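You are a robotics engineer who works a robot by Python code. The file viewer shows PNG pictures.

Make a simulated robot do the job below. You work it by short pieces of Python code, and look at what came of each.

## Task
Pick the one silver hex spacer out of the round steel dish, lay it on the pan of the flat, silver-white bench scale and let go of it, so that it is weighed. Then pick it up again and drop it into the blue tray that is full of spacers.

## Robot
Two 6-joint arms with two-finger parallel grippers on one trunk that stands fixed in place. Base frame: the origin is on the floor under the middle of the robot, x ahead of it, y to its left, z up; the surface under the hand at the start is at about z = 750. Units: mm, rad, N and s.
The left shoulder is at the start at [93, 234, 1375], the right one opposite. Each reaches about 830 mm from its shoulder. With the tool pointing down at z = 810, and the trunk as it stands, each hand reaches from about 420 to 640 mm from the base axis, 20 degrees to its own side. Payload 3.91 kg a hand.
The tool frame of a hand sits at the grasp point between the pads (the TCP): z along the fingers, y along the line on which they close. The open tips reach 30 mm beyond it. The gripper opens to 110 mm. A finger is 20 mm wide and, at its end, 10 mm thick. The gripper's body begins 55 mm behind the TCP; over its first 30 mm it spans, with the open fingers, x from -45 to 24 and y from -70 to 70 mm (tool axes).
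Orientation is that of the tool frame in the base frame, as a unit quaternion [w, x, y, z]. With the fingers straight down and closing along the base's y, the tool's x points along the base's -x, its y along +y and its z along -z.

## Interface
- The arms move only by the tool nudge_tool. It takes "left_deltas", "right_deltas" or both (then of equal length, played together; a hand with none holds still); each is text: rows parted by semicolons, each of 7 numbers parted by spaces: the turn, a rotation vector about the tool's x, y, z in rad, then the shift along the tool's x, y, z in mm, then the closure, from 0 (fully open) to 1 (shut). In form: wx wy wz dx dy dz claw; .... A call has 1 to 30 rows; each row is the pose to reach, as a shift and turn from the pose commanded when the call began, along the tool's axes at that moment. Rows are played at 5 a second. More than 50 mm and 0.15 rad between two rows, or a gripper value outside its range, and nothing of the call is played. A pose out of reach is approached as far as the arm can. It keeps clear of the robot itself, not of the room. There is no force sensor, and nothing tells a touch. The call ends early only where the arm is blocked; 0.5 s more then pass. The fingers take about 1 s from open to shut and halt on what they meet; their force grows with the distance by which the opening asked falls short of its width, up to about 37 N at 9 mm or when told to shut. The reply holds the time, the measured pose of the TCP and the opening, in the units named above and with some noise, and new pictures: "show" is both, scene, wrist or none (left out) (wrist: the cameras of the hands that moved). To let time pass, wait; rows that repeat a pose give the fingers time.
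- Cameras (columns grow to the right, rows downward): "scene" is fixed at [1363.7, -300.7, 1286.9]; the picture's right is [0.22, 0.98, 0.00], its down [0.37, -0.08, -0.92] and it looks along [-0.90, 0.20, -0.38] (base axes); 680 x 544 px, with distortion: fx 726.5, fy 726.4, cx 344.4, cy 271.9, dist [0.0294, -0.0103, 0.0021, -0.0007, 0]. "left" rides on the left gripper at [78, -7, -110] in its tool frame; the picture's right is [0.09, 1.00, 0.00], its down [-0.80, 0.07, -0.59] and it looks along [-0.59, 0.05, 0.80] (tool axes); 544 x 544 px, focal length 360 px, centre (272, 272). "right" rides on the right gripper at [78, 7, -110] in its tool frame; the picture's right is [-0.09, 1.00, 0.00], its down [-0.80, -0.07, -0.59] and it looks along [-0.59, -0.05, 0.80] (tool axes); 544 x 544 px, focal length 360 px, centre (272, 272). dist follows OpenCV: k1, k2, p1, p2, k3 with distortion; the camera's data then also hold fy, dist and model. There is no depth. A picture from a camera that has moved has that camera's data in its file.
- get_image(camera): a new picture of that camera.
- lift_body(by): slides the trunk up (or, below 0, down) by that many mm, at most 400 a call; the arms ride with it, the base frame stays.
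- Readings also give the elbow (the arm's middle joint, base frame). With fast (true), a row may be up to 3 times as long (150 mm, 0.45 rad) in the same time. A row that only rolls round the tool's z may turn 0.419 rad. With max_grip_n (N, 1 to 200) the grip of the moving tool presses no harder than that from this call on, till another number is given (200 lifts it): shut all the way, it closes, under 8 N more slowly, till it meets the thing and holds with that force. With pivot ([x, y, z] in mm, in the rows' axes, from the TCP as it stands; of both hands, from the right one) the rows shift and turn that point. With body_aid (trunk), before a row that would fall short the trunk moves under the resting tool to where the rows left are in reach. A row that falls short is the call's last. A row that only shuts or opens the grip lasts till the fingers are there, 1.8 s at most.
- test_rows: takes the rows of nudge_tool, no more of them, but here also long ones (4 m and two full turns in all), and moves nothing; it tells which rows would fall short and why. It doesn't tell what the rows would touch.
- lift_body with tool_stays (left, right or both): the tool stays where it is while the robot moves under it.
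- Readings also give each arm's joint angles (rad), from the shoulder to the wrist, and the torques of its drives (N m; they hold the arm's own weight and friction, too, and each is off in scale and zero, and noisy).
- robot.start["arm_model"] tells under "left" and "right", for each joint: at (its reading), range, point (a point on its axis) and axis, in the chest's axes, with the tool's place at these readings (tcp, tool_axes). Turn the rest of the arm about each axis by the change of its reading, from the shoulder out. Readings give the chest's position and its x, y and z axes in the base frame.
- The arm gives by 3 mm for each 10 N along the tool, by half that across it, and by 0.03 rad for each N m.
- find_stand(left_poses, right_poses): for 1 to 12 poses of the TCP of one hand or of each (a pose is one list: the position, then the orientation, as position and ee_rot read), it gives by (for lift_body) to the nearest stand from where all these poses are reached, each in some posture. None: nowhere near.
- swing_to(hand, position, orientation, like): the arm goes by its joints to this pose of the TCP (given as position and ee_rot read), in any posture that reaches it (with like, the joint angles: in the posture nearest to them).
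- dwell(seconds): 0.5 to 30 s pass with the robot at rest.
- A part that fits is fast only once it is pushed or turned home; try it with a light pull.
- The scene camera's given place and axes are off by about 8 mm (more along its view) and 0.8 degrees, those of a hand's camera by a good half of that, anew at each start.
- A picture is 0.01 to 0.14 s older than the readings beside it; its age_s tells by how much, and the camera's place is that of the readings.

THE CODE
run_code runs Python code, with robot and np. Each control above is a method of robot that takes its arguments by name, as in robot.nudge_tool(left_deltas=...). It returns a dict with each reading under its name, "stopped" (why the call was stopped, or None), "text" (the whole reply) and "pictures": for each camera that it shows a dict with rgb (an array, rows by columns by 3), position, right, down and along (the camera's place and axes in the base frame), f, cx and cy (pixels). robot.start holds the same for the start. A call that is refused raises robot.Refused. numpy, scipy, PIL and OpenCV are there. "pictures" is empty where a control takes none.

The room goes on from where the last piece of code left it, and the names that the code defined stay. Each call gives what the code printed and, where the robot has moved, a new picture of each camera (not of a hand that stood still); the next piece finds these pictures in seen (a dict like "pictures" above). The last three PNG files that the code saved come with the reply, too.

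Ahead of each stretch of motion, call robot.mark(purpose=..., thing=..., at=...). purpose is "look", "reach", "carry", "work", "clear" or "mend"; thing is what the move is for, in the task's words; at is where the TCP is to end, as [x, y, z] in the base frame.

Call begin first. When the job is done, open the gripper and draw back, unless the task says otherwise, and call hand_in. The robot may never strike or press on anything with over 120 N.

Request:
begin()

```text
The code runs in /workdir/runs/start0.
time_s: 0.0
left_position: [598.9, -10.8, 1000.5]
left_ee_rot: [-0.001, 0.0, 1.0, 0.002]
left_finger_gap: 110.0
left_joint angles: [0.843, -0.302, 0.0, 0.967, -0.133, -1.78, 0.377]
left_joint torques: [17.77, -0.4, -0.61, 5.28, 0.37, -0.24, -0.18]
left_elbow: [326.6, 100.7, 1150.6]
right_position: [451.5, -395.5, 1026.7]
right_ee_rot: [0.001, 0.001, 1.0, 0.001]
right_finger_gap: 109.9
right_joint angles: [0.248, 0.66, 0.0, 1.838, 0.728, -2.012, 0.244]
right_joint torques: [10.6, 9.18, -0.24, 4.26, -0.04, -0.06, -0.02]
right_elbow: [181.0, -448.2, 1105.7]
trunk travel left (down, up): [-864.0, 76.0]
chest position: [6.4, -2.7, 1368.5]
chest axes: [[1.0, -0.0002, -0.0041], [0.0002, 1.0, 0.002], [0.0041, -0.002, 1.0]]
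at 0 s; pictures: scene, right, left
```

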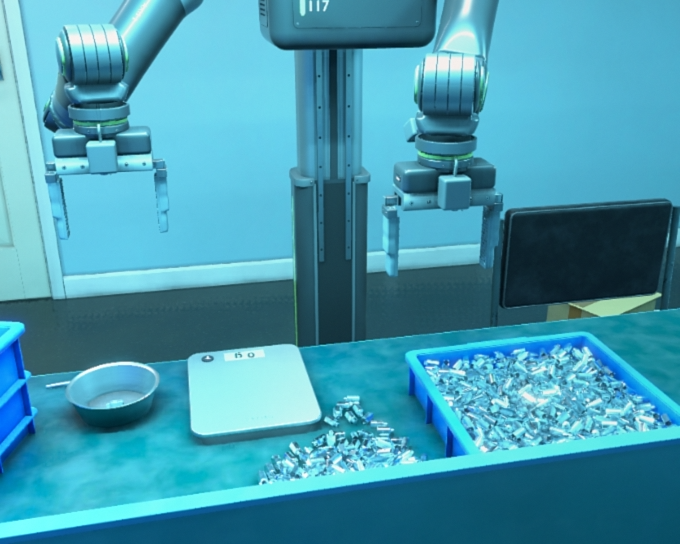

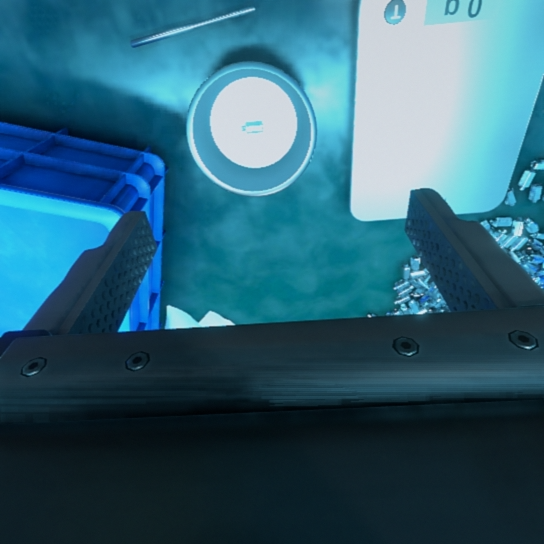

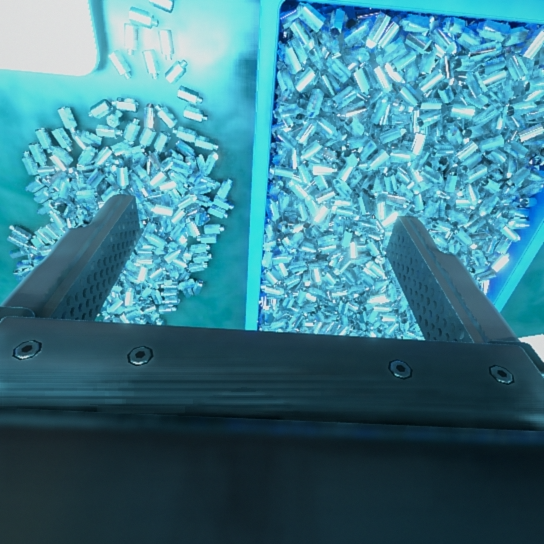

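```python
from PIL import Image
import cv2
st=robot.start
print(st.keys())
for k,p in st['pictures'].items():
    print(k,{a:(b if a!='rgb' else b.shape) for a,b in p.items()})
print(st['arm_model'])
def crop(p,box,s,name):
    im=Image.fromarray(p['rgb']).crop(box); im=im.resize((im.width*s,im.height*s),Image.BICUBIC); im.save(name)
P=st['pictures']
crop(P['scene'],(20,320,340,480),4,'a.png')
crop(P['right'],(170,40,340,210),6,'b.png')
crop(P['scene'],(0,0,680,544),2,'c.png')
```

```text
dict_keys(['stopped', 'text', 'time_s', 'left_position', 'left_ee_rot', 'left_finger_gap', 'left_joint angles', 'left_joint torques', 'left_elbow', 'right_position', 'right_ee_rot', 'right_finger_gap', 'right_joint angles', 'right_joint torques', 'right_elbow', 'trunk travel left (down, up)', 'chest position', 'chest axes', 'pictures', 'arm_model'])
scene {'position': array([1363.7, -300.7, 1286.9]), 'right': array([0.2213, 0.9752, 0.    ]), 'down': array([ 0.3729, -0.0846, -0.924 ]), 'along': array([-0.9011,  0.2045, -0.3824]), 'f': 726.5, 'cx': 344.4, 'cy': 271.9, 'fy': 726.4, 'dist': array([ 0.0294, -0.0103,  0.0021, -0.0007,  0.    ]), 'model': 'radial', 'age_s': 0.074, 'rgb': (544, 680, 3)}
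right {'position': array([ 373. , -390.2, 1136.3]), 'right': array([8.90e-02, 9.96e-01, 1.00e-04]), 'down': array([ 0.8019, -0.0717,  0.5932]), 'along': array([ 0.5908, -0.0527, -0.8051]), 'f': 359.9, 'cx': 272.0, 'cy': 272.0, 'age_s': 0.091, 'rgb': (544, 544, 3)}
left {'position': array([ 521.7,  -15.9, 1110.6]), 'right': array([-0.0865,  0.9963,  0.0021]), 'down': array([0.8017, 0.0684, 0.5939]), 'along': array([ 0.5914,  0.0531, -0.8046]), 'f': 359.9, 'cx': 272.0, 'cy': 272.0, 'age_s': 0.07, 'rgb': (544, 544, 3)}
{'left': {'at': [0.84212, -0.30281, 0.0, 0.96761, -0.13195, -1.77936, 0.37786], 'range': [[-1.15192, 2.96706], [-0.40143, 2.56563], [0.0, 0.0], [0.03491, 2.51327], [-2.86234, 2.86234], [-2.00713, 2.00713], [-3.00197, 3.00197]], 'point': [[74.3, 167.8, 0.2], [87.2, 236.4, 5.7], [154.2, 197.5, -65.3], [323.7, 103.2, -216.3], [410.9, 65.7, -215.7], [589.9, -5.4, -173.4], [590.3, -5.5, -228.4]], 'axis': [[0.001, -0.9694, -0.2454], [0.6629, -0.1831, 0.726], [0.0, 0.0, 0.0], [-0.3923, -0.9108, 0.1284], [-0.9077, 0.3607, -0.2146], [-0.3692, -0.9293, -0.0001], [-0.0071, 0.0027, 1.0]], 'slides': [False, False, False, False, False, False, False], 'tcp': [591.3, -5.9, -363.4], 'tool_axes': [[-1.0, 0.0004, -0.0071], [0.0004, 1.0, -0.0027], [0.0071, -0.0027, -1.0]]}, 'right': {'at': [0.24784, 0.66061, 0.0, 1.83836, 0.72833, -2.01271, 0.24435], 'range': [[-1.15192, 2.96706], [-0.40143, 2.56563], [0.0, 0.0], [0.03491, 2.51327], [-2.86234, 2.86234], [-2.00713, 2.00713], [-3.00197, 3.00197]], 'point': [[74.3, -162.2, 0.8], [78.6, -232.1, 1.5], [102.5, -296.0, -78.3], [177.8, -443.7, -259.8], [268.4, -434.7, -232.9], [440.7, -391.4, -147.3], [441.1, -391.5, -202.3]], 'axis': [[-0.001, -0.9684, 0.2494], [-0.9685, -0.0612, -0.2416], [0.0, 0.0, 0.0], [-0.1004, -0.7914, 0.6029], [0.8737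, 0.2198, 0.434], [0.2419, -0.9703, 0.0044], [0.0078, -0.0026, -1.0]], 'slides': [False, False, False, False, False, False, False], 'tcp': [442.2, -391.9, -337.3], 'tool_axes': [[-1.0, 0.0, -0.0078], [0.0, 1.0, -0.0026], [0.0078, -0.0026, -1.0]]}}
at 0 s; pictures: a.png, b.png, c.png
```

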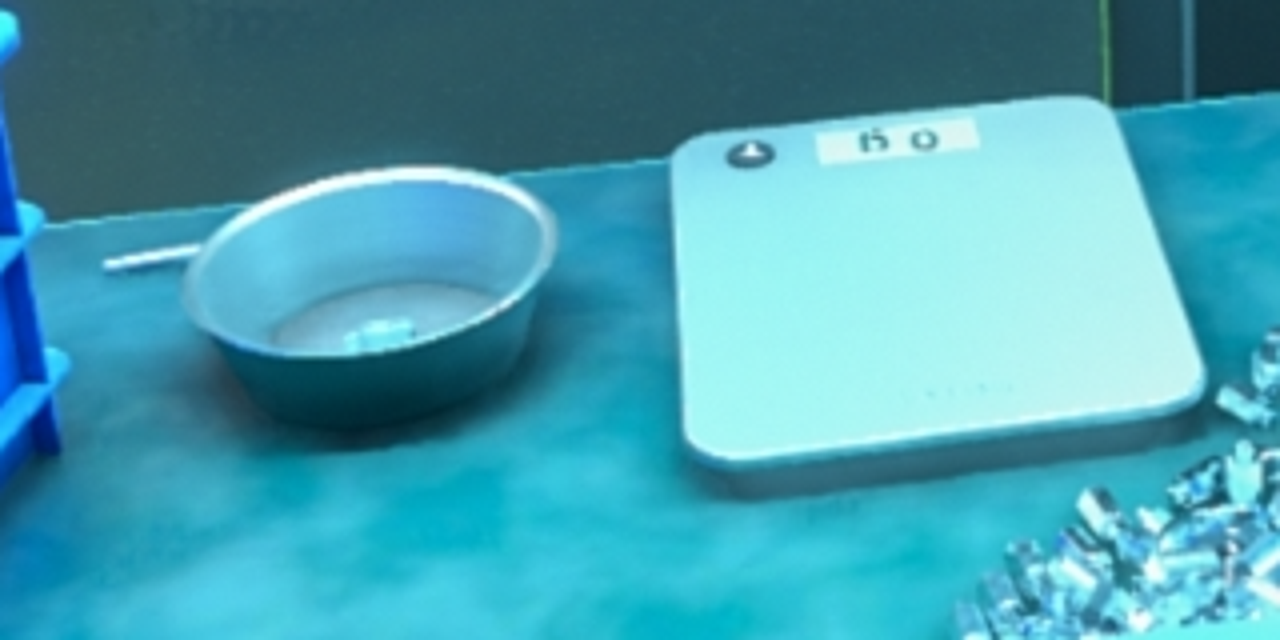

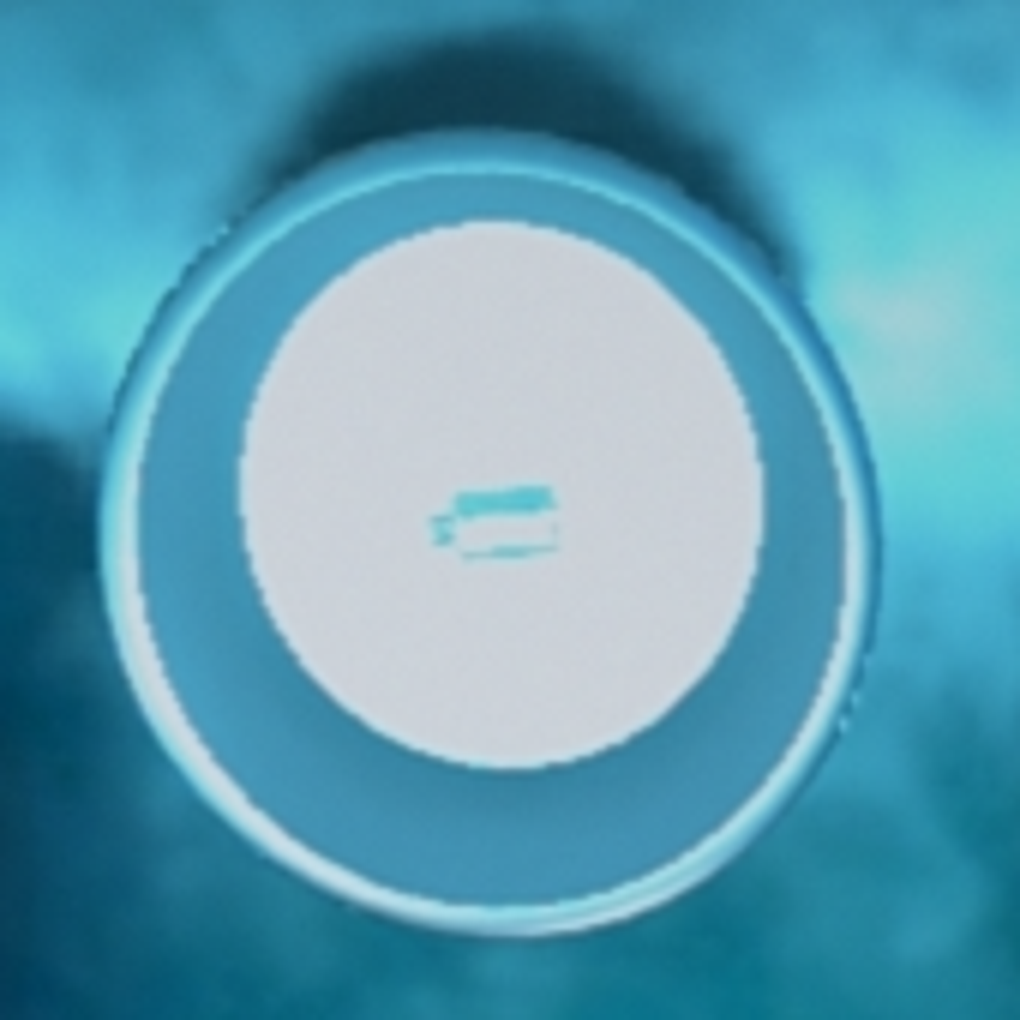

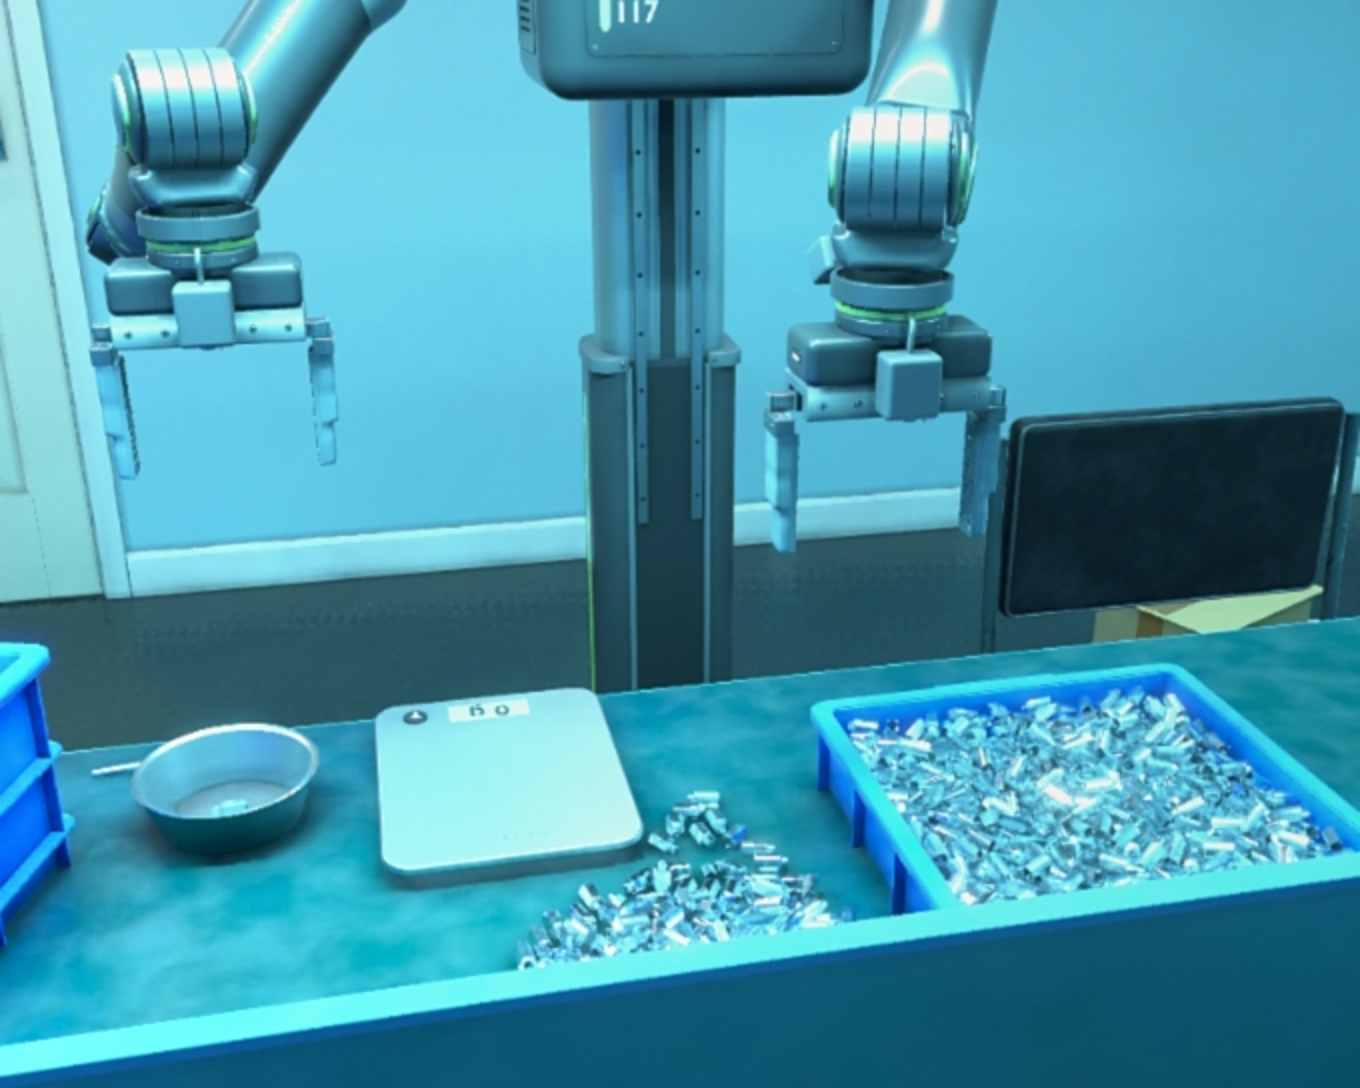

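```python
from scipy.spatial.transform import Rotation as Rot
from scipy.optimize import least_squares
def ray(p,u,v):
    x=(u-p['cx'])/p['f']; y=(v-p['cy'])/p.get('fy',p['f'])
    if 'dist' in p:
        K=np.array([[p['f'],0,p['cx']],[0,p['fy'],p['cy']],[0,0,1]])
        x,y=cv2.undistortPoints(np.array([[[u,v]]],float),K,np.array(p['dist']))[0,0]
    d=p['along']+x*p['right']+y*p['down']; return d/np.linalg.norm(d)
def onz(p,u,v,z):
    d=ray(p,u,v); return p['position']+d*(z-p['position'][2])/d[2]
def proj(p,X):
    r=np.asarray(X,float)-p['position']; c=np.array([r@p['right'],r@p['down'],r@p['along']])
    if 'dist' in p:
        K=np.array([[p['f'],0,p['cx']],[0,p['fy'],p['cy']],[0,0,1]])
        return cv2.projectPoints(c.reshape(1,1,3),np.zeros(3),np.zeros(3),K,np.array(p['dist']))[0][0,0]
    return np.array([p['cx']+p['f']*c[0]/c[2],p['cy']+p['f']*c[1]/c[2]])
def tri(obs):
    A=np.zeros((3,3));b=np.zeros(3)
    for p,u,v in obs:
        d=ray(p,u,v);M=np.eye(3)-np.outer(d,d);A+=M;b+=M@p['position']
    X=np.linalg.solve(A,b)
    return X.round(1),[ (proj(p,X)-[u,v]).round(1) for p,u,v in obs]
S,Rr,L=P['scene'],P['right'],P['left']
print('spacer',tri([(S,20+383/4,320+335/4),(Rr,170+503/6,40+520/6)]))
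print('tare',tri([(S,20+750/4,320+154/4),(Rr,395,12)]))
print('rod end',tri([(S,20+105/4,320+266/4),(Rr,133,44)]))
print('scale corner',tri([(S,20+700/4,320+457/4),(Rr,354,217)]))
print('scale corner2',tri([(S,20+1195/4,320+397/4),(Rr,500,205),(L,96,70)]))
for z in (750,770,790):
  print(z,[onz(Rr,u,v,z).round(0) for u,v in [(253.7,126.7),(187,128),(317,130),(252,61),(255,196)]])
  print(' tray',[onz(S,u,v,z).round(0) for u,v in [(407,354),(586,333),(470,450),(680,417)]])
  print(' tray L',[onz(L,u,v,z).round(0) for u,v in [(262,0),(247,325),(544,240),(500,315)]])
for c in ['scene','right','left']:
    pass
crop(P['right'],(0,0,544,330),2,'a.png')
crop(P['left'],(0,0,544,350),2,'b.png')
# fingertips in scene
for h in ['left','right']:
    for s in (-1,1):
        print(h,proj(S,np.array(st[h+'_position'])+[0,s*60,-30])*2)
```

```text
spacer (array([ 471.3, -416.7,  744.5]), [array([-1. ,  0.1]), array([ 1.2, -0.3])])
tare (array([ 386.3, -286.6,  752.1]), [array([ 1.3, -0.5]), array([-2.6,  0.6])])
rod end (array([ 389.2, -519.2,  737.6]), [array([-2.4, -0.3]), array([ 3.5, -0.6])])
scale corner (array([ 581.3, -312.3,  754.4]), [array([ 0.9, -0.3]), array([-0.9,  0.1])])
scale corner2 (array([ 579.1, -155.5,  758.7]), [array([ 0.8, -5.2]), array([-8.6,  1.2]), array([7.7, 1.4])])
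750 [array([ 470., -418.,  750.]), array([ 465., -486.,  750.]), array([ 479., -353.,  750.]), array([ 412., -412.,  750.]), array([ 546., -425.,  750.])]
 tray [array([437.,   7., 750.]), array([433., 308., 750.]), array([682.,  10., 750.]), array([674., 303., 750.])]
 tray L [array([518., -23., 750.]), array([881., -19., 750.]), array([713., 321., 750.]), array([833., 325., 750.])]
770 [array([ 465., -416.,  770.]), array([ 460., -481.,  770.]), array([ 474., -355.,  770.]), array([ 410., -411.,  770.]), array([ 537., -424.,  770.])]
 tray [array([472.,  -4., 770.]), array([468., 285., 770.]), array([707.,  -2., 770.]), array([700., 280., 770.])]
 tray L [array([518., -23., 770.]), array([861., -19., 770.]), array([703., 302., 770.]), array([816., 306., 770.])]
790 [array([ 460., -415.,  790.]), array([ 456., -476.,  790.]), array([ 468., -357.,  790.]), array([ 408., -410.,  790.]), array([ 528., -422.,  790.])]
 tray [array([506., -16., 790.]), array([503., 262., 790.]), array([733., -13., 790.]), array([726., 258., 790.])]
 tray L [array([519., -23., 790.]), array([841., -19., 790.]), array([692., 284., 790.]), array([799., 287., 790.])]
left [781.93722193 522.98374763]
left [972.37078878 506.91286341]
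right [117.19078842 448.86860967]
right [317.89280799 435.40788924]
at 0 s; pictures: a.png, b.png
```

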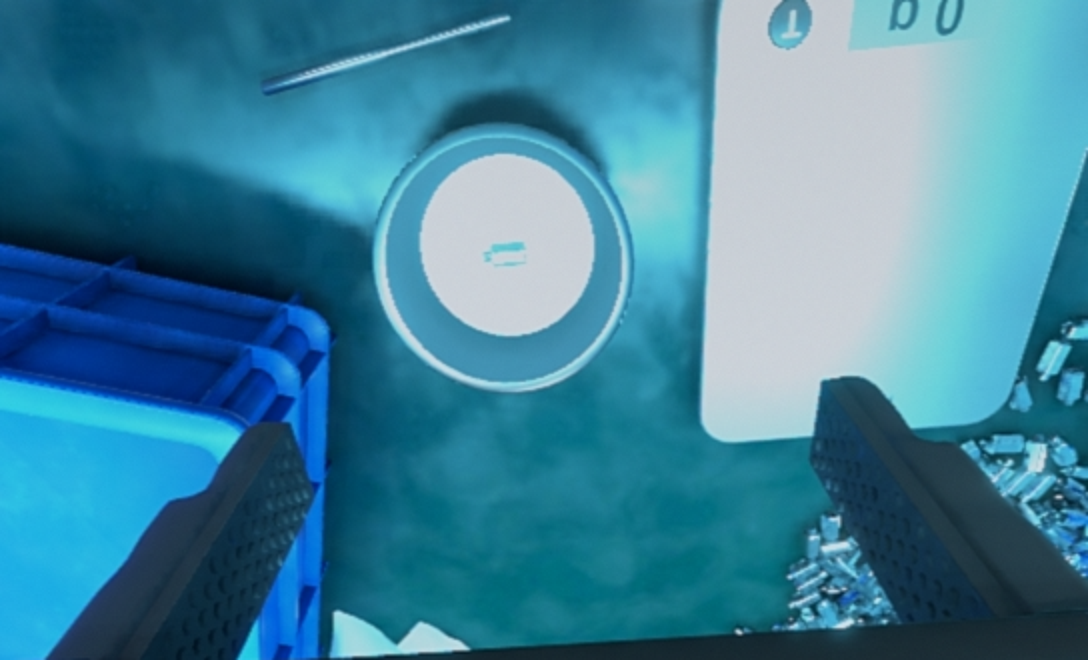

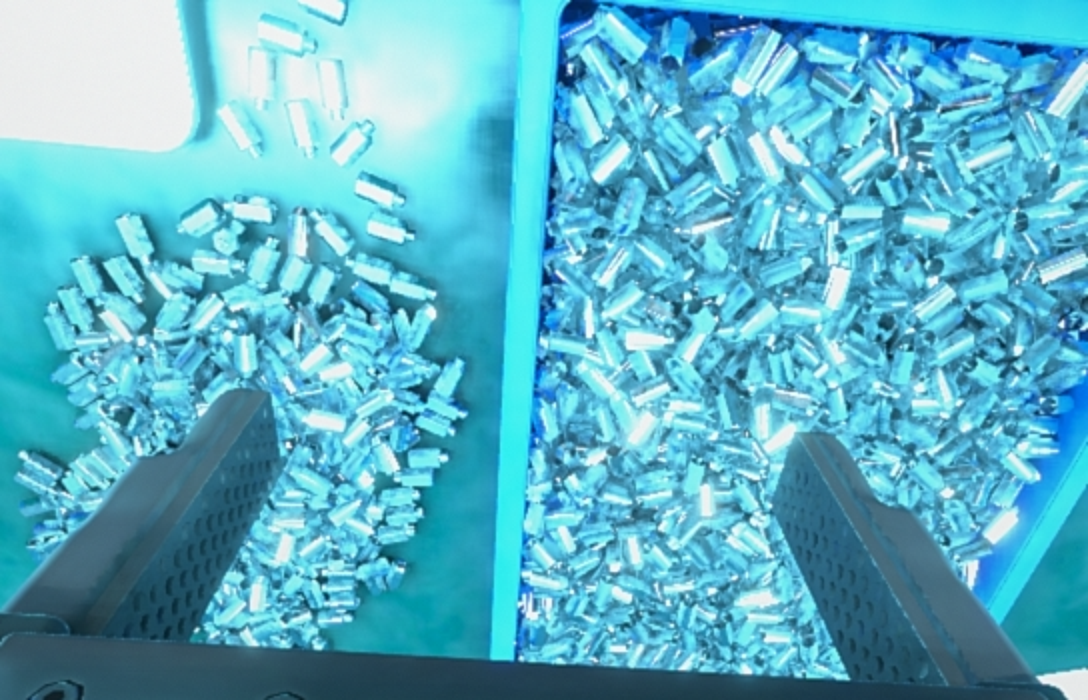

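```python
def Rq(q): return Rot.from_quat([q[1],q[2],q[3],q[0]])
def qof(R):
    q=R.as_quat(); return [float(q[3]),float(q[0]),float(q[1]),float(q[2])]
R0=Rq([0,0,1,0])
def Ryaw(deg): return Rot.from_euler('z',deg,degrees=True)*R0
cmd={'right':(np.array(st['right_position']),Rq(st['right_ee_rot'])),'left':(np.array(st['left_position']),Rq(st['left_ee_rot']))}
def rows(h,poses):
    p0,Ra=cmd[h]; out=[]
    for p,R,c in poses:
        w=(Ra.inv()*R).as_rotvec(); d=Ra.inv().apply(np.array(p,float)-p0)
        out.append(' '.join('%.4f'%x for x in w)+' '+' '.join('%.2f'%x for x in d)+' %.3f'%c)
    return '; '.join(out)
r=robot.test_rows(right_deltas=rows('right',[([470,-417,860],Ryaw(-90),.6),([470,-417,780],Ryaw(-90),.6),([470,-417,860],Ryaw(-90),.6),([500,-235,800],Ryaw(-90),.6)]))
print(r['text'])
for pos in ([580,30,870],[600,60,870],[560,60,870],[620,100,870]):
  for yaw in (-90,):
    r=robot.test_rows(right_deltas=rows('right',[([500,-235,860],Ryaw(-90),.6),(pos,Ryaw(yaw),.6)]),left_deltas=rows('left',[([560,250,1020],R0,0),([520,330,1020],R0,0)]))
    print(pos,yaw,r['text'])
    print(robot.find_stand(right_poses=[pos+qof(Ryaw(yaw))])['text'])
```

```text
every row is in reach
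[580, 30, 870] -90 left hand would fall short: row 1, 2 (row 1: joint 5 at its end (1 is at the shoulder); short by 84.0 mm and 0.0 rad; the last pose is in reach with the trunk moved by 50.0 mm; with body_aid the robot looks for a place from which the rows are in reach)
by: None
[600, 60, 870] -90 left hand would fall short: row 1, 2 (row 1: joint 5 at its end (1 is at the shoulder); short by 84.0 mm and 0.0 rad; the last pose is in reach with the trunk moved by 50.0 mm; with body_aid the robot looks for a place from which the rows are in reach)
right hand would fall short: row 2 (row 2: the arm is stretched; short by 34.0 mm and 0.0 rad; no clear posture reaches the last pose from here; with body_aid the robot looks for a place from which the rows are in reach)
by: None
[560, 60, 870] -90 left hand would fall short: row 1, 2 (row 1: joint 5 at its end (1 is at the shoulder); short by 84.0 mm and 0.0 rad; the last pose is in reach with the trunk moved by 50.0 mm; with body_aid the robot looks for a place from which the rows are in reach)
right hand would fall short: row 2 (row 2: the arm would meet the robot's body; short by 146.0 mm and 0.0 rad; no clear posture reaches the last pose from here; with body_aid the robot looks for a place from which the rows are in reach)
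by: None
[620, 100, 870] -90 left hand would fall short: row 1, 2 (row 1: joint 5 at its end (1 is at the shoulder); short by 84.0 mm and 0.0 rad; the last pose is in reach with the trunk moved by 50.0 mm; with body_aid the robot looks for a place from which the rows are in reach)
right hand would fall short: row 2 (row 2: the arm is stretched; short by 84.0 mm and 0.0 rad; the last pose is in reach with the trunk moved by -250.0 mm; with body_aid the robot looks for a place from which the rows are in reach)
by: None
at 0 s; pictures: scene
```

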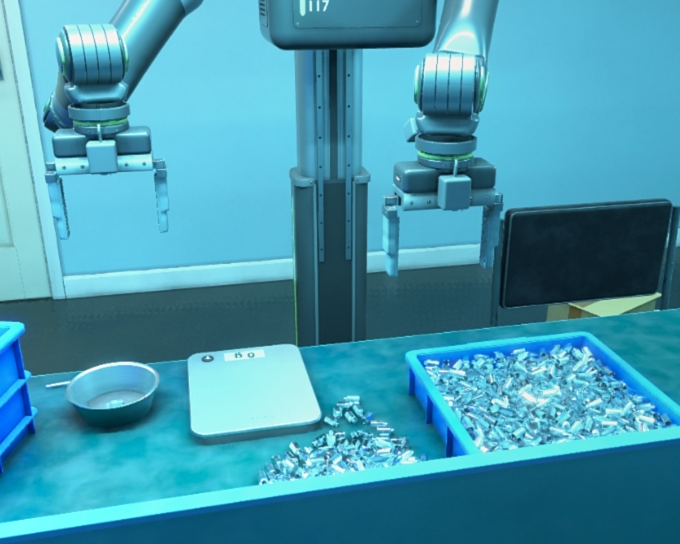

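```python
def Rtilt(yaw,t): # lean fingers toward tool +x
    return Ryaw(yaw)*Rot.from_euler('y',t,degrees=True)
print(Rtilt(-90,20).apply([0,0,1]))
for lp in ([590,230,990],[580,260,970],[600,200,1000],[570,300,970]):
    r=robot.test_rows(left_deltas=rows('left',[(lp,R0,0)])); print(lp,r['text'])
for pos,yaw,t in (([580,60,850],-90,20),([590,80,850],-90,25),([590,100,850],-90,30),([580,70,850],-90,20),([570,60,845],-90,15)):
    r=robot.test_rows(right_deltas=rows('right',[([500,-235,860],Ryaw(-90),.6),([550,-80,900],Rtilt(yaw,t/2),.6),(pos,Rtilt(yaw,t),.6)]),left_deltas=rows('left',[([590,230,990],R0,0)]*3))
    print(pos,yaw,t,r['text'])
for x in (150,250,350):
    d=ray(S,590,203+14*0); print(S['position']+d*(x-S['position'][0])/d[0])
```

```text
[-8.32667268e-17  3.42020143e-01 -9.39692621e-01]
[590, 230, 990] every row is in reach
[580, 260, 970] every row is in reach
[600, 200, 1000] every row is in reach
[570, 300, 970] every row is in reach
[580, 60, 850] -90 20 every row is in reach
[590, 80, 850] -90 25 right hand would fall short: row 3 (row 3: the arm is stretched; short by 13.0 mm and 0.017 rad; no clear posture reaches the last pose from here; with body_aid the robot looks for a place from which the rows are in reach)
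[590, 100, 850] -90 30 right hand would fall short: row 3 (row 3: the arm is stretched; short by 25.0 mm and 0.035 rad; the last pose is in reach with the trunk moved by -350.0 mm; with body_aid the robot looks for a place from which the rows are in reach)
[580, 70, 850] -90 20 every row is in reach
[570, 60, 845] -90 15 every row is in reach
[150.         461.78798107 871.81788577]
[250.         398.96455015 906.01761504]
[350.         336.14111923 940.21734432]
at 0 s; pictures: scene
```

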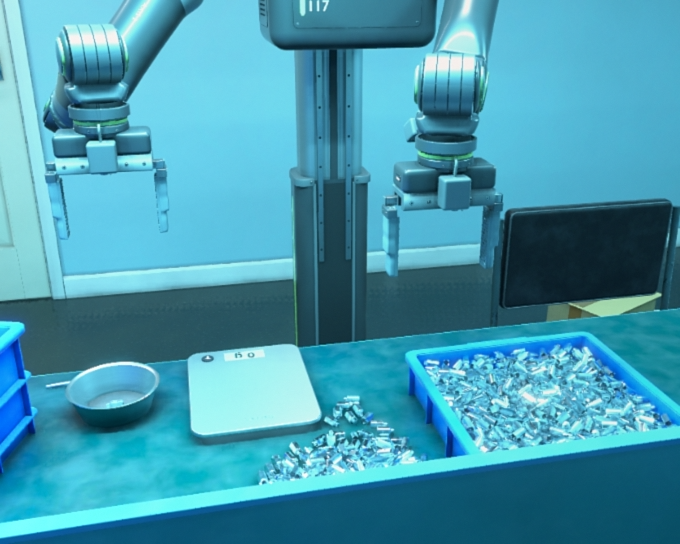

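```python
from scipy.spatial.transform import Slerp
cmd['right']=(cmd['right'][0],R0); cmd['left']=(cmd['left'][0],R0)
claw={'right':0.0,'left':0.0}
def ease(n):
    t=np.arange(1,n+1)/n
    return 0.5*t+0.5*(3*t**2-2*t**3)
def line(h,p,R,c,n):
    p0,Ra=cmd[h]; sl=Slerp([0,1],Rot.concatenate([Ra,R]))
    return [(p0+(np.array(p,float)-p0)*s,sl(min(s,1)),claw[h]+(c-claw[h])*s) for s in ease(n)]
log=[]
def go(right=None,left=None,**k):
    a={}
    if right: a['right_deltas']=rows('right',right)
    if left: a['left_deltas']=rows('left',left)
    r=robot.nudge_tool(**a,**k)
    for h,ps in (('right',right),('left',left)):
        if ps: cmd[h]=(np.array(ps[-1][0],float),ps[-1][1]); claw[h]=ps[-1][2]
    print(r['stopped'],r['time_s'],r['right_position'],r['right_ee_rot'],r['right_finger_gap'],r['right_joint torques'])
    log.append(r); return r
tgt=[470,-417,865]
path=line('right',tgt,Ryaw(-90),0.68,14)
print(robot.test_rows(right_deltas=rows('right',path))['text'])
robot.mark(purpose='reach',thing='silver hex spacer in the steel dish',at=tgt)
r1=go(right=path,show='both')
crop(r1['pictures']['right'],(150,60,400,310),4,'a.png')
```

```text
every row is in reach
None 3.3 [468.6, -418.4, 865.3] [0.0, 0.707, 0.707, 0.002] 35.3 [10.43, 8.4, -0.2, 5.71, 0.01, 0.03, -0.1]
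at 3 s; pictures: scene, right, a.png
```

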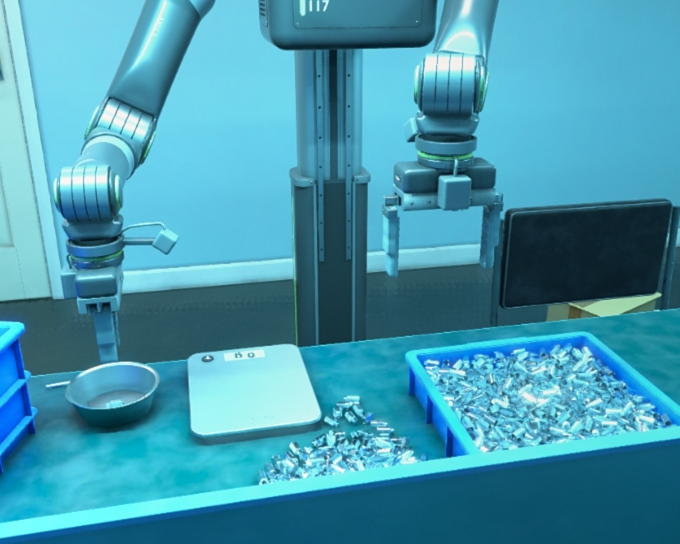

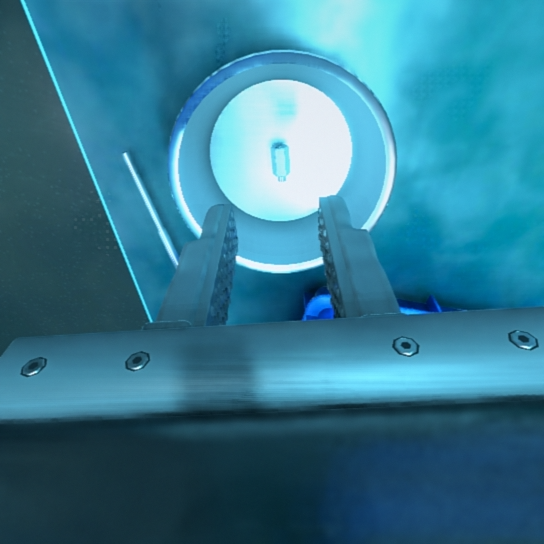

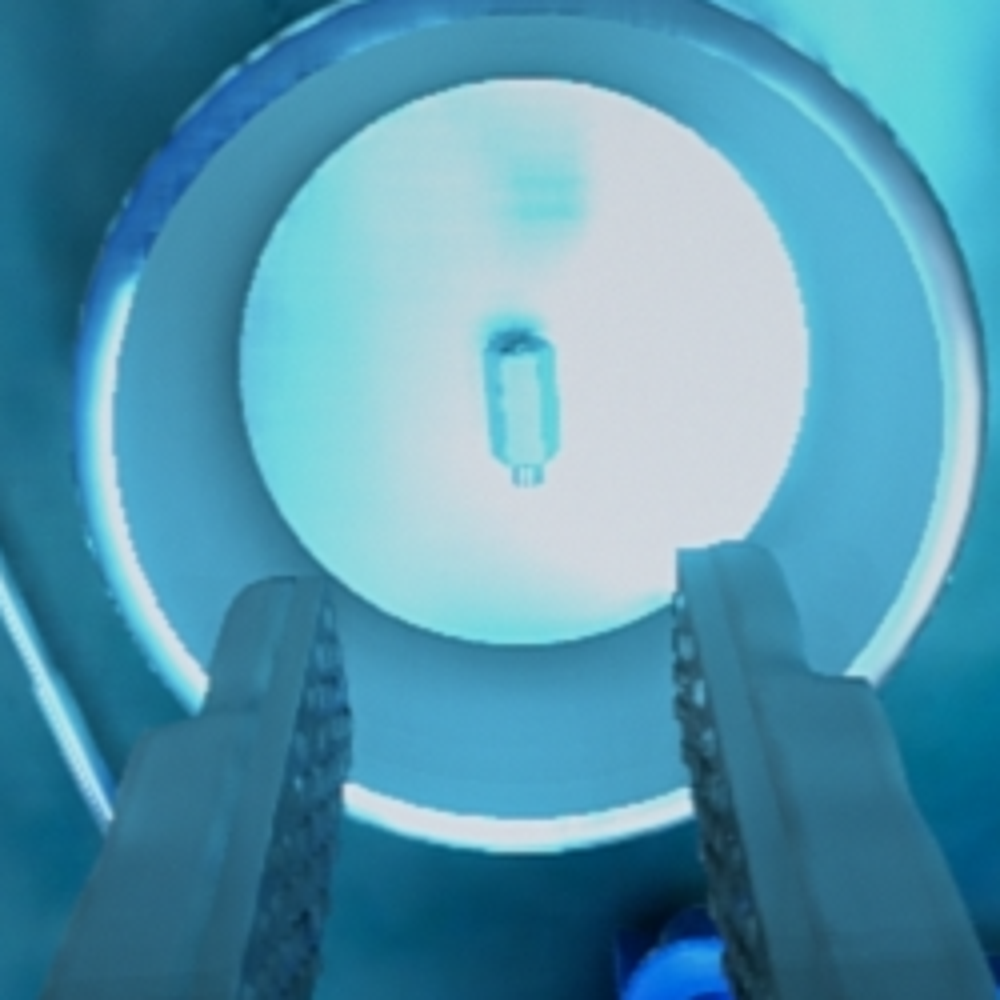

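```python
from scipy.ndimage import map_coordinates, gaussian_filter
def edgepts(p,c,r0,r1_,ch=1,skip=None):
    im=gaussian_filter(p['rgb'][:,:,ch].astype(float),0.6); pts=[]
    for a in np.radians(np.arange(0,360,6)):
        if skip and skip[0]<np.degrees(a)<skip[1]: continue
        rr=np.arange(r0,r1_,0.1); u=c[0]+rr*np.cos(a); v=c[1]+rr*np.sin(a)
        g=np.gradient(map_coordinates(im,[v,u],order=3)); i=np.argmin(g); pts.append((u[i],v[i]))
    return np.array(pts)
A=P['right']; B=r1['pictures']['right']
eA=edgepts(A,(253.3,122),39,50); eB=edgepts(B,(281,150),65,77,skip=(30,60))
for e in (eA,eB): print(cv2.fitEllipse(e.astype(np.float32)))
def toolpose(r): return np.array(r['right_position']),Rq(r['right_ee_rot'])
for r,p in ((st,A),(r1,B)):
    t,R=toolpose(r); print(R.inv().apply(p['position']-t),R.inv().apply([p['right'],p['down'],p['along']]))
print(tri([(A,170+503/6,40+520/6),(B,150+522/4,60+400/4)]))
def toolproj(r,p,X):
    t,R=toolpose(r); return proj(p,t+R.apply(X))
for r,p in ((st,A),(r1,B)):
    g=r['right_finger_gap']/2
    print([toolproj(r,p,[x,s*g,30]).round(1) for s in (-1,1) for x in (10,-10)])
def cr(p,box,s): 
    im=Image.fromarray(p['rgb']).crop(box); return im.resize((im.width*s,im.height*s),Image.BICUBIC)
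cr(B,(190,180,380,290),6).save('a.png')
im=Image.new('RGB',(1200,600)); im.paste(cr(A,(100,190,175,265),8),(0,0)); im.paste(cr(A,(390,175,465,250),8),(600,0)); im.save('b.png')
cr(r1['pictures']['scene'],(50,280,180,440),6).save('c.png')
```

```text
((253.09750366210938, 122.03681945800781), (86.63938903808594, 91.42155456542969), 162.95265197753906)
((280.4775085449219, 149.8783416748047), (140.815673828125, 143.01675415039062), 51.494075775146484)
[  78.29131643    5.36255481 -109.74612876] [[-0.08700586  0.99617404  0.00206818]
 [-0.80322555 -0.06890994 -0.59173548]
 [-0.58929456 -0.05313118  0.80617426]]
[  76.81196617    8.31196617 -110.1600793 ] [[-8.59945900e-02  9.96305410e-01 -6.24878614e-04]
 [-7.99616177e-01 -6.93161770e-02 -5.96462846e-01]
 [-5.94373241e-01 -5.08732406e-02  8.02681122e-01]]
(array([ 473.7, -420. ,  745.1]), [array([-1.7,  2.5]), array([-3.7, -3.1])])
[array([147.8, 217.4]), array([160.3, 255.7]), array([405.2, 197.1]), array([399.4, 238.3])]
[array([224.6, 205.5]), array([231.8, 245.1]), array([307.5, 198.9]), array([308.7, 239.4])]
at 3 s; pictures: a.png, b.png, c.png
```

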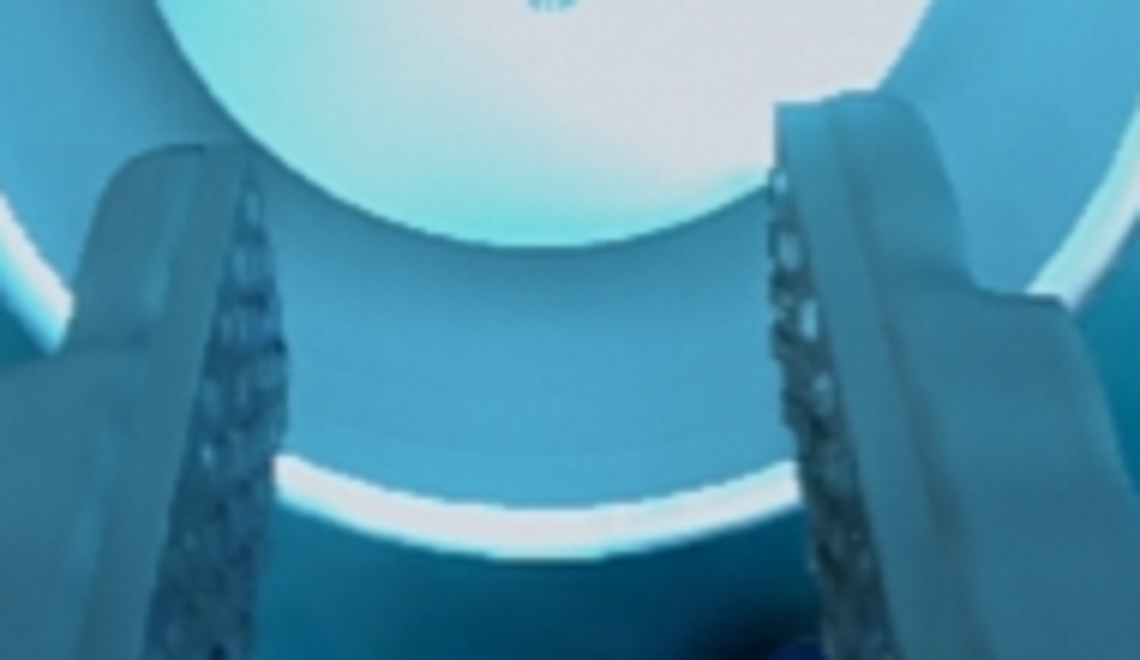

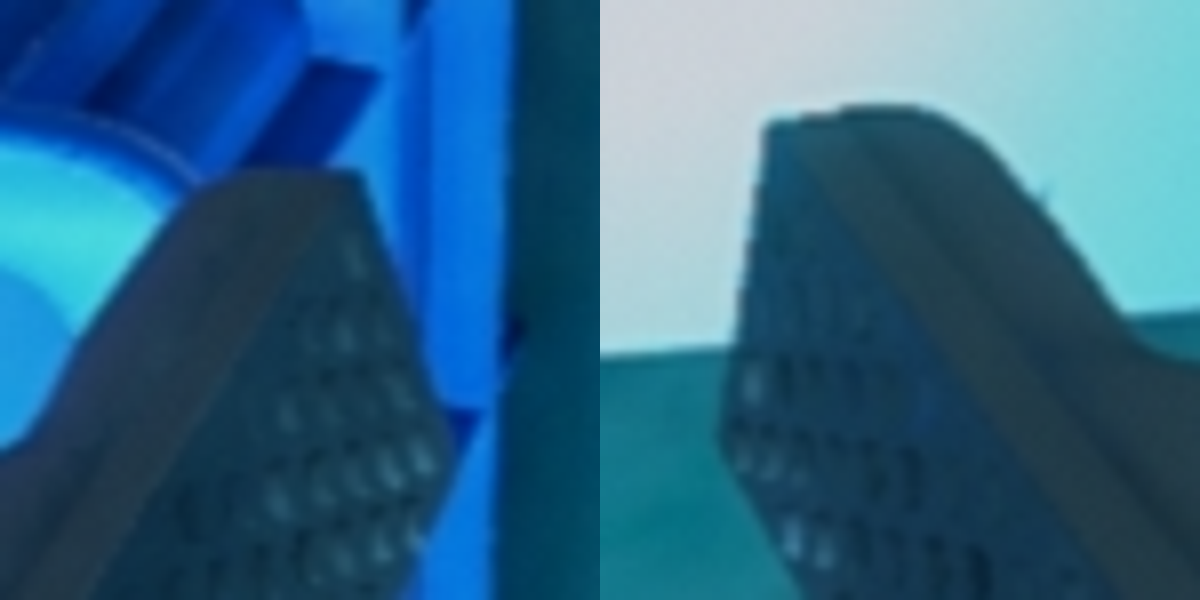

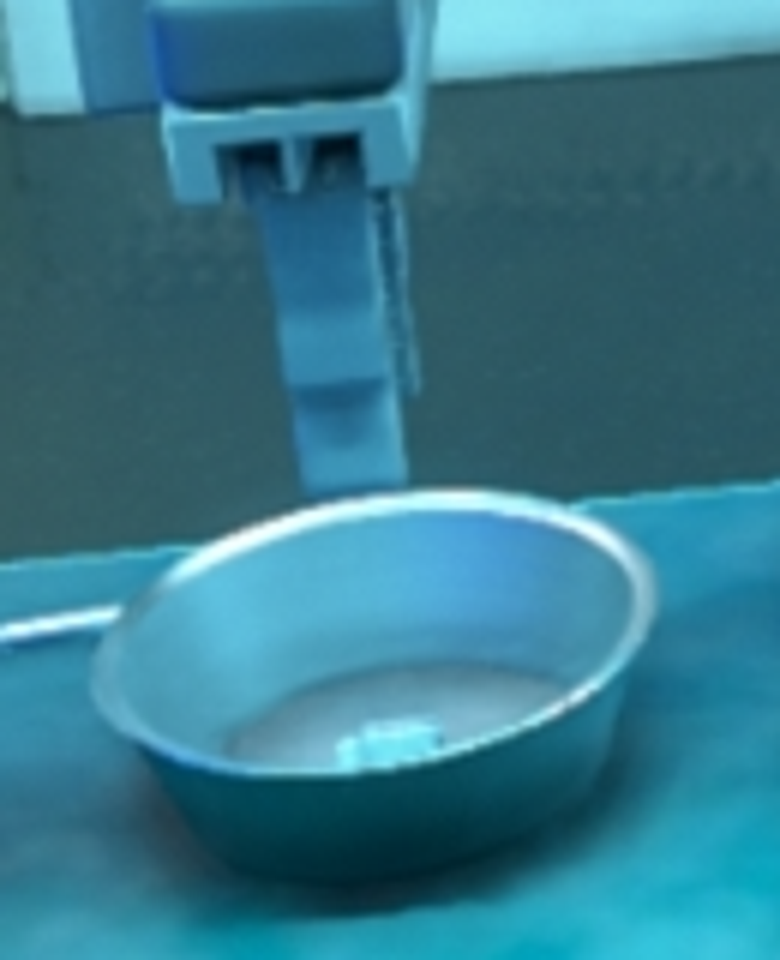

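```python
gs=[robot.get_image(camera='right') for i in range(6)]
print(gs[0].keys())
for g in gs: print(g['pictures']['right']['position'],g['pictures']['right']['along'],g.get('right_position'),g.get('right_ee_rot'))
```

```text
dict_keys(['stopped', 'text', 'taken', 'pictures'])
[ 476.6 -341.9  975.7] [-0.0486 -0.5921 -0.8045] None None
[ 476.6 -341.9  975.7] [-0.0486 -0.5921 -0.8045] None None
[ 476.6 -341.9  975.7] [-0.0486 -0.5921 -0.8045] None None
[ 476.6 -341.9  975.7] [-0.0486 -0.5921 -0.8045] None None
[ 476.6 -341.9  975.7] [-0.0486 -0.5921 -0.8045] None None
[ 476.6 -341.9  975.7] [-0.0486 -0.5921 -0.8045] None None
at 3 s; pictures: none, as the robot has not moved
```

```python
def camR(p): 
    M=np.array([p['right'],p['down'],p['along']]).T; return Rot.from_matrix(M)
# nominal mount
mR=Rot.concatenate([toolpose(r)[1].inv()*camR(p) for r,p in ((st,A),(r1,B))]).mean(); mt=np.array([78,7,-110.])
def mk(pos,R,base): 
    M=R.as_matrix(); q=dict(base); q.update(position=pos,right=M[:,0],down=M[:,1],along=M[:,2]); return q
def tool_from_cam(p):
    R=camR(p)*mR.inv(); return p['position']-R.apply(mt),R
def avgtool(r):
    t1,R1=tool_from_cam(r['pictures']['right']); t2,R2=toolpose(r)
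    return (t1+t2)/2,Rot.concatenate([R1,R2]).mean()
def cam(t,R,he): return mk(t+R.apply(mt+he[:3]),R*mR*Rot.from_rotvec(he[3:6]),A)
I=Rot.identity()
fing=[([10,-54.95,30],(144.75,211.5)),([-10,-54.95,30],(156.9,246.9)),([10,54.95,30],(410.6,190.4)),([-10,54.95,30],(404.75,230.6)),([10,-17.6,30],(231.5,204.2)),([10,17.6,30],(319.7,197.2))]
views=[(st,eA+.5,(170+505/6,40+521/6)),(r1,eB+.5,(150+521/4,60+400/4))]
def solve(views,verbose=True):
    T=[avgtool(v[0]) for v in views]
    def res(x):
        he=x[:6]; c=x[6:9]; rad=x[9]; sp=np.array([x[10],x[11],c[2]+5]); w,go_=x[12],x[13]; out=[he[:3]/3,he[3:]/0.006,[(w-10)/1,go_/0.7]]
        c0=cam(np.zeros(3),I,he)
        for X,uv in fing: out.append((proj(c0,[np.sign(X[0])*w,X[1]+np.sign(X[1])*go_,30])-uv)/0.8)
        for i,(r,e,s) in enumerate(views):
            d=x[14+6*i:20+6*i]; out+= [d[:3]/0.6,d[3:]/0.002]
            cc=cam(T[i][0]+d[:3],Rot.from_rotvec(d[3:])*T[i][1],he)
            pts=np.array([onz(cc,u,v,c[2]) for u,v in e]); sc=360/np.linalg.norm(cc['position']-c)
            out.append((np.linalg.norm(pts[:,:2]-c[:2],axis=1)-rad)*sc/0.7)
            out.append((proj(cc,sp)-s)/1.0)
        return np.concatenate(out)
    x0=np.r_[np.zeros(6),470,-417,750,45,470,-417,10,0,np.zeros(6*len(views))]
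    s=least_squares(res,x0,x_scale='jac'); sd=np.sqrt(np.diag(np.linalg.inv(s.jac.T@s.jac)))
    np.set_printoptions(suppress=True,precision=3,linewidth=150)
    print('cost',s.cost);print('he',s.x[:6],sd[:6]);print('dish',s.x[6:10],sd[6:10]);print('spacer',s.x[10:12],sd[10:12],s.x[12:14]); print(s.x[14:].reshape(-1,6)); print([t[0] for t in T])
    return s.x
x=solve(views); he=x[:6]
cB=cam(*avgtool(r1),he)
z=x[8]
for n,(u,v),dz in (('top near',(519,352),10),('top far',(525,462),10),('L',(487,400),5),('R',(558,398),5),('stud',(528,487),7)):
    print(n,onz(cB,150+u/4,60+v/4,z+dz))
```

```text
cost 5.984534832438293
he [-2.992 -1.76   0.659 -0.    -0.004 -0.004] [0.8   0.628 0.84  0.004 0.004 0.003]
dish [ 472.513 -420.942  750.604   44.347] [0.62  0.761 2.117 0.315]
spacer [ 472.188 -420.086] [0.794 0.923] [9.358 0.988]
[[-0.069 -0.277 -0.124 -0.001  0.    -0.   ]
 [ 0.069  0.277  0.124  0.    -0.     0.   ]]
[array([ 451.182, -396.396, 1026.455]), array([ 469.334, -419.166,  865.497])]
top near [ 472.32  -411.411  760.604]
top far [ 472.018 -428.273  760.604]
L [ 466.835 -419.862  755.604]
R [ 477.742 -420.474  755.604]
stud [ 472.172 -433.582  757.604]
at 3 s; pictures: none, as the robot has not moved
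```

```python
tgt=[472.8,-418.4,800]
robot.mark(purpose='reach',thing='silver hex spacer in the steel dish',at=[472,-420,782])
r2=go(right=line('right',tgt,Ryaw(-90),0.74,5),show='both')
C=r2['pictures']['right']
cr(C,(160,90,400,330),4).save('a.png')
print(avgtool(r2)[0],avgtool(r2)[1].apply([0,0,1]))
```

```text
None 5.3 [471.6, -418.2, 800.0] [-0.001, 0.707, 0.707, 0.0] 29.4 [11.96, 7.79, 0.08, 5.06, 0.07, 0.05, -0.1]
[ 471.261 -418.988  800.338] [-0.     0.001 -1.   ]
at 5 s; pictures: scene, right, a.png
```

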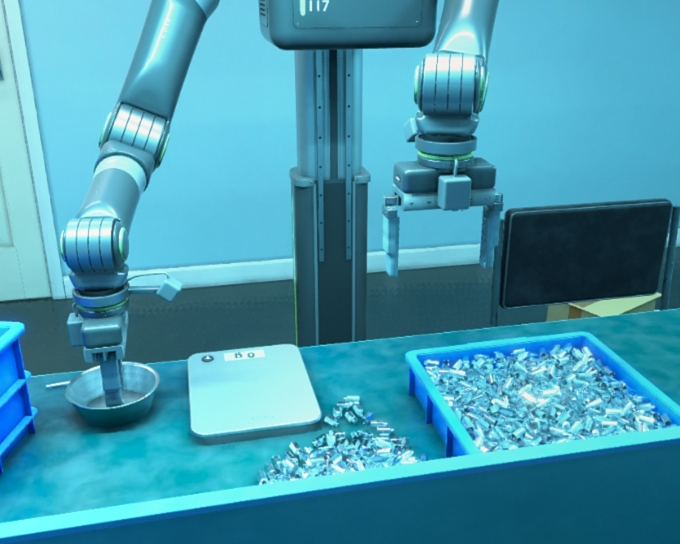

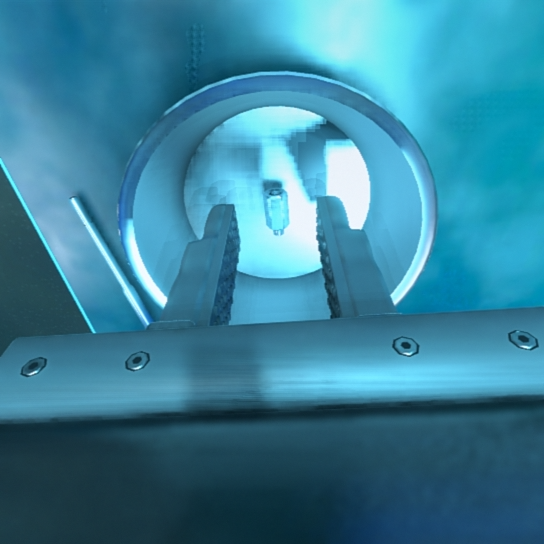

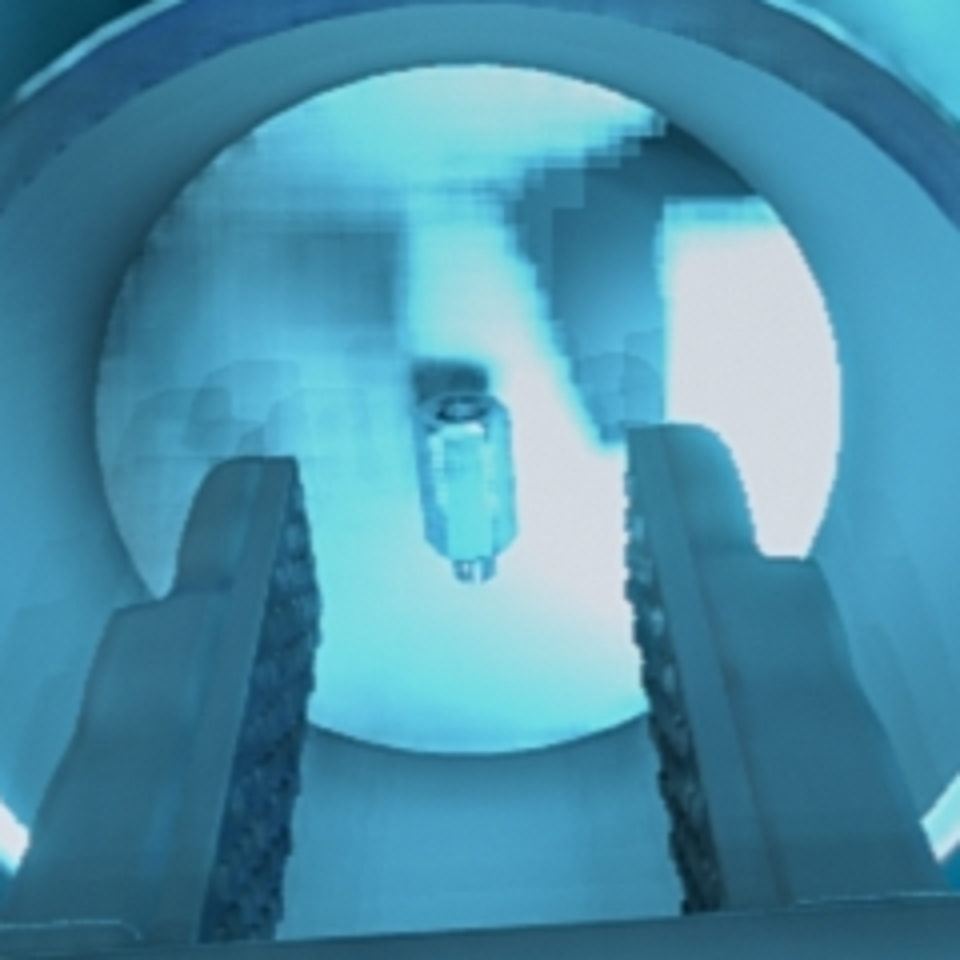

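```python
C=seen['right']; print(C['position'],r2['pictures']['right']['position'])
cr(C,(160,90,400,330),4).save('a.png')
eC=edgepts(C,(277,192),80,99)
ang=np.arange(0,360,6); keep=((ang>=246)&(ang<=300))|(ang>=324)|(ang<=18)|((ang>=66)&(ang<=108))|((ang>=156)&(ang<=234))
eC=eC[keep]
r2b=dict(r2); r2b['pictures']={'right':C}
cC=cam(*avgtool(r2b),he)
print(np.array([np.linalg.norm(onz(cC,u+.5,v+.5,x[8])[:2]-x[6:8]) for u,v in eC]))
x=solve(views+[(r2b,eC+.5,(160+467/4,90+478/4))]); he=x[:6]
```

```text
[ 477.8 -341.8  910.7] [ 477.8 -341.8  910.7]
[43.052 43.357 43.377 43.433 44.439 44.52  44.789 44.826 44.762 45.016 45.239 45.364 45.9   45.923 45.945 45.878 45.738 45.532 45.308 45.403 44.314
 45.153 44.963 44.903 44.836 44.674 44.425 44.321 44.212 44.056 44.004 43.828 43.795 43.681 43.566 43.495 43.045 43.174 43.105 43.263 43.156 43.263]
cost 12.251502007562763
he [-2.89  -1.72   0.541 -0.001 -0.004 -0.004] [0.709 0.582 0.811 0.003 0.003 0.002]
dish [ 471.953 -420.78   751.619   44.214] [0.445 0.63  1.403 0.228]
spacer [ 471.727 -420.145] [0.555 0.736] [9.369 1.029]
[[-0.202 -0.235 -0.23  -0.001  0.001 -0.   ]
 [-0.413  0.155  0.286 -0.     0.    -0.   ]
 [ 0.615  0.081 -0.056 -0.    -0.001  0.   ]]
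[array([ 451.182, -396.396, 1026.455]), array([ 469.334, -419.166,  865.497]), array([ 471.261, -418.988,  800.338])]
at 5 s; pictures: a.png
```

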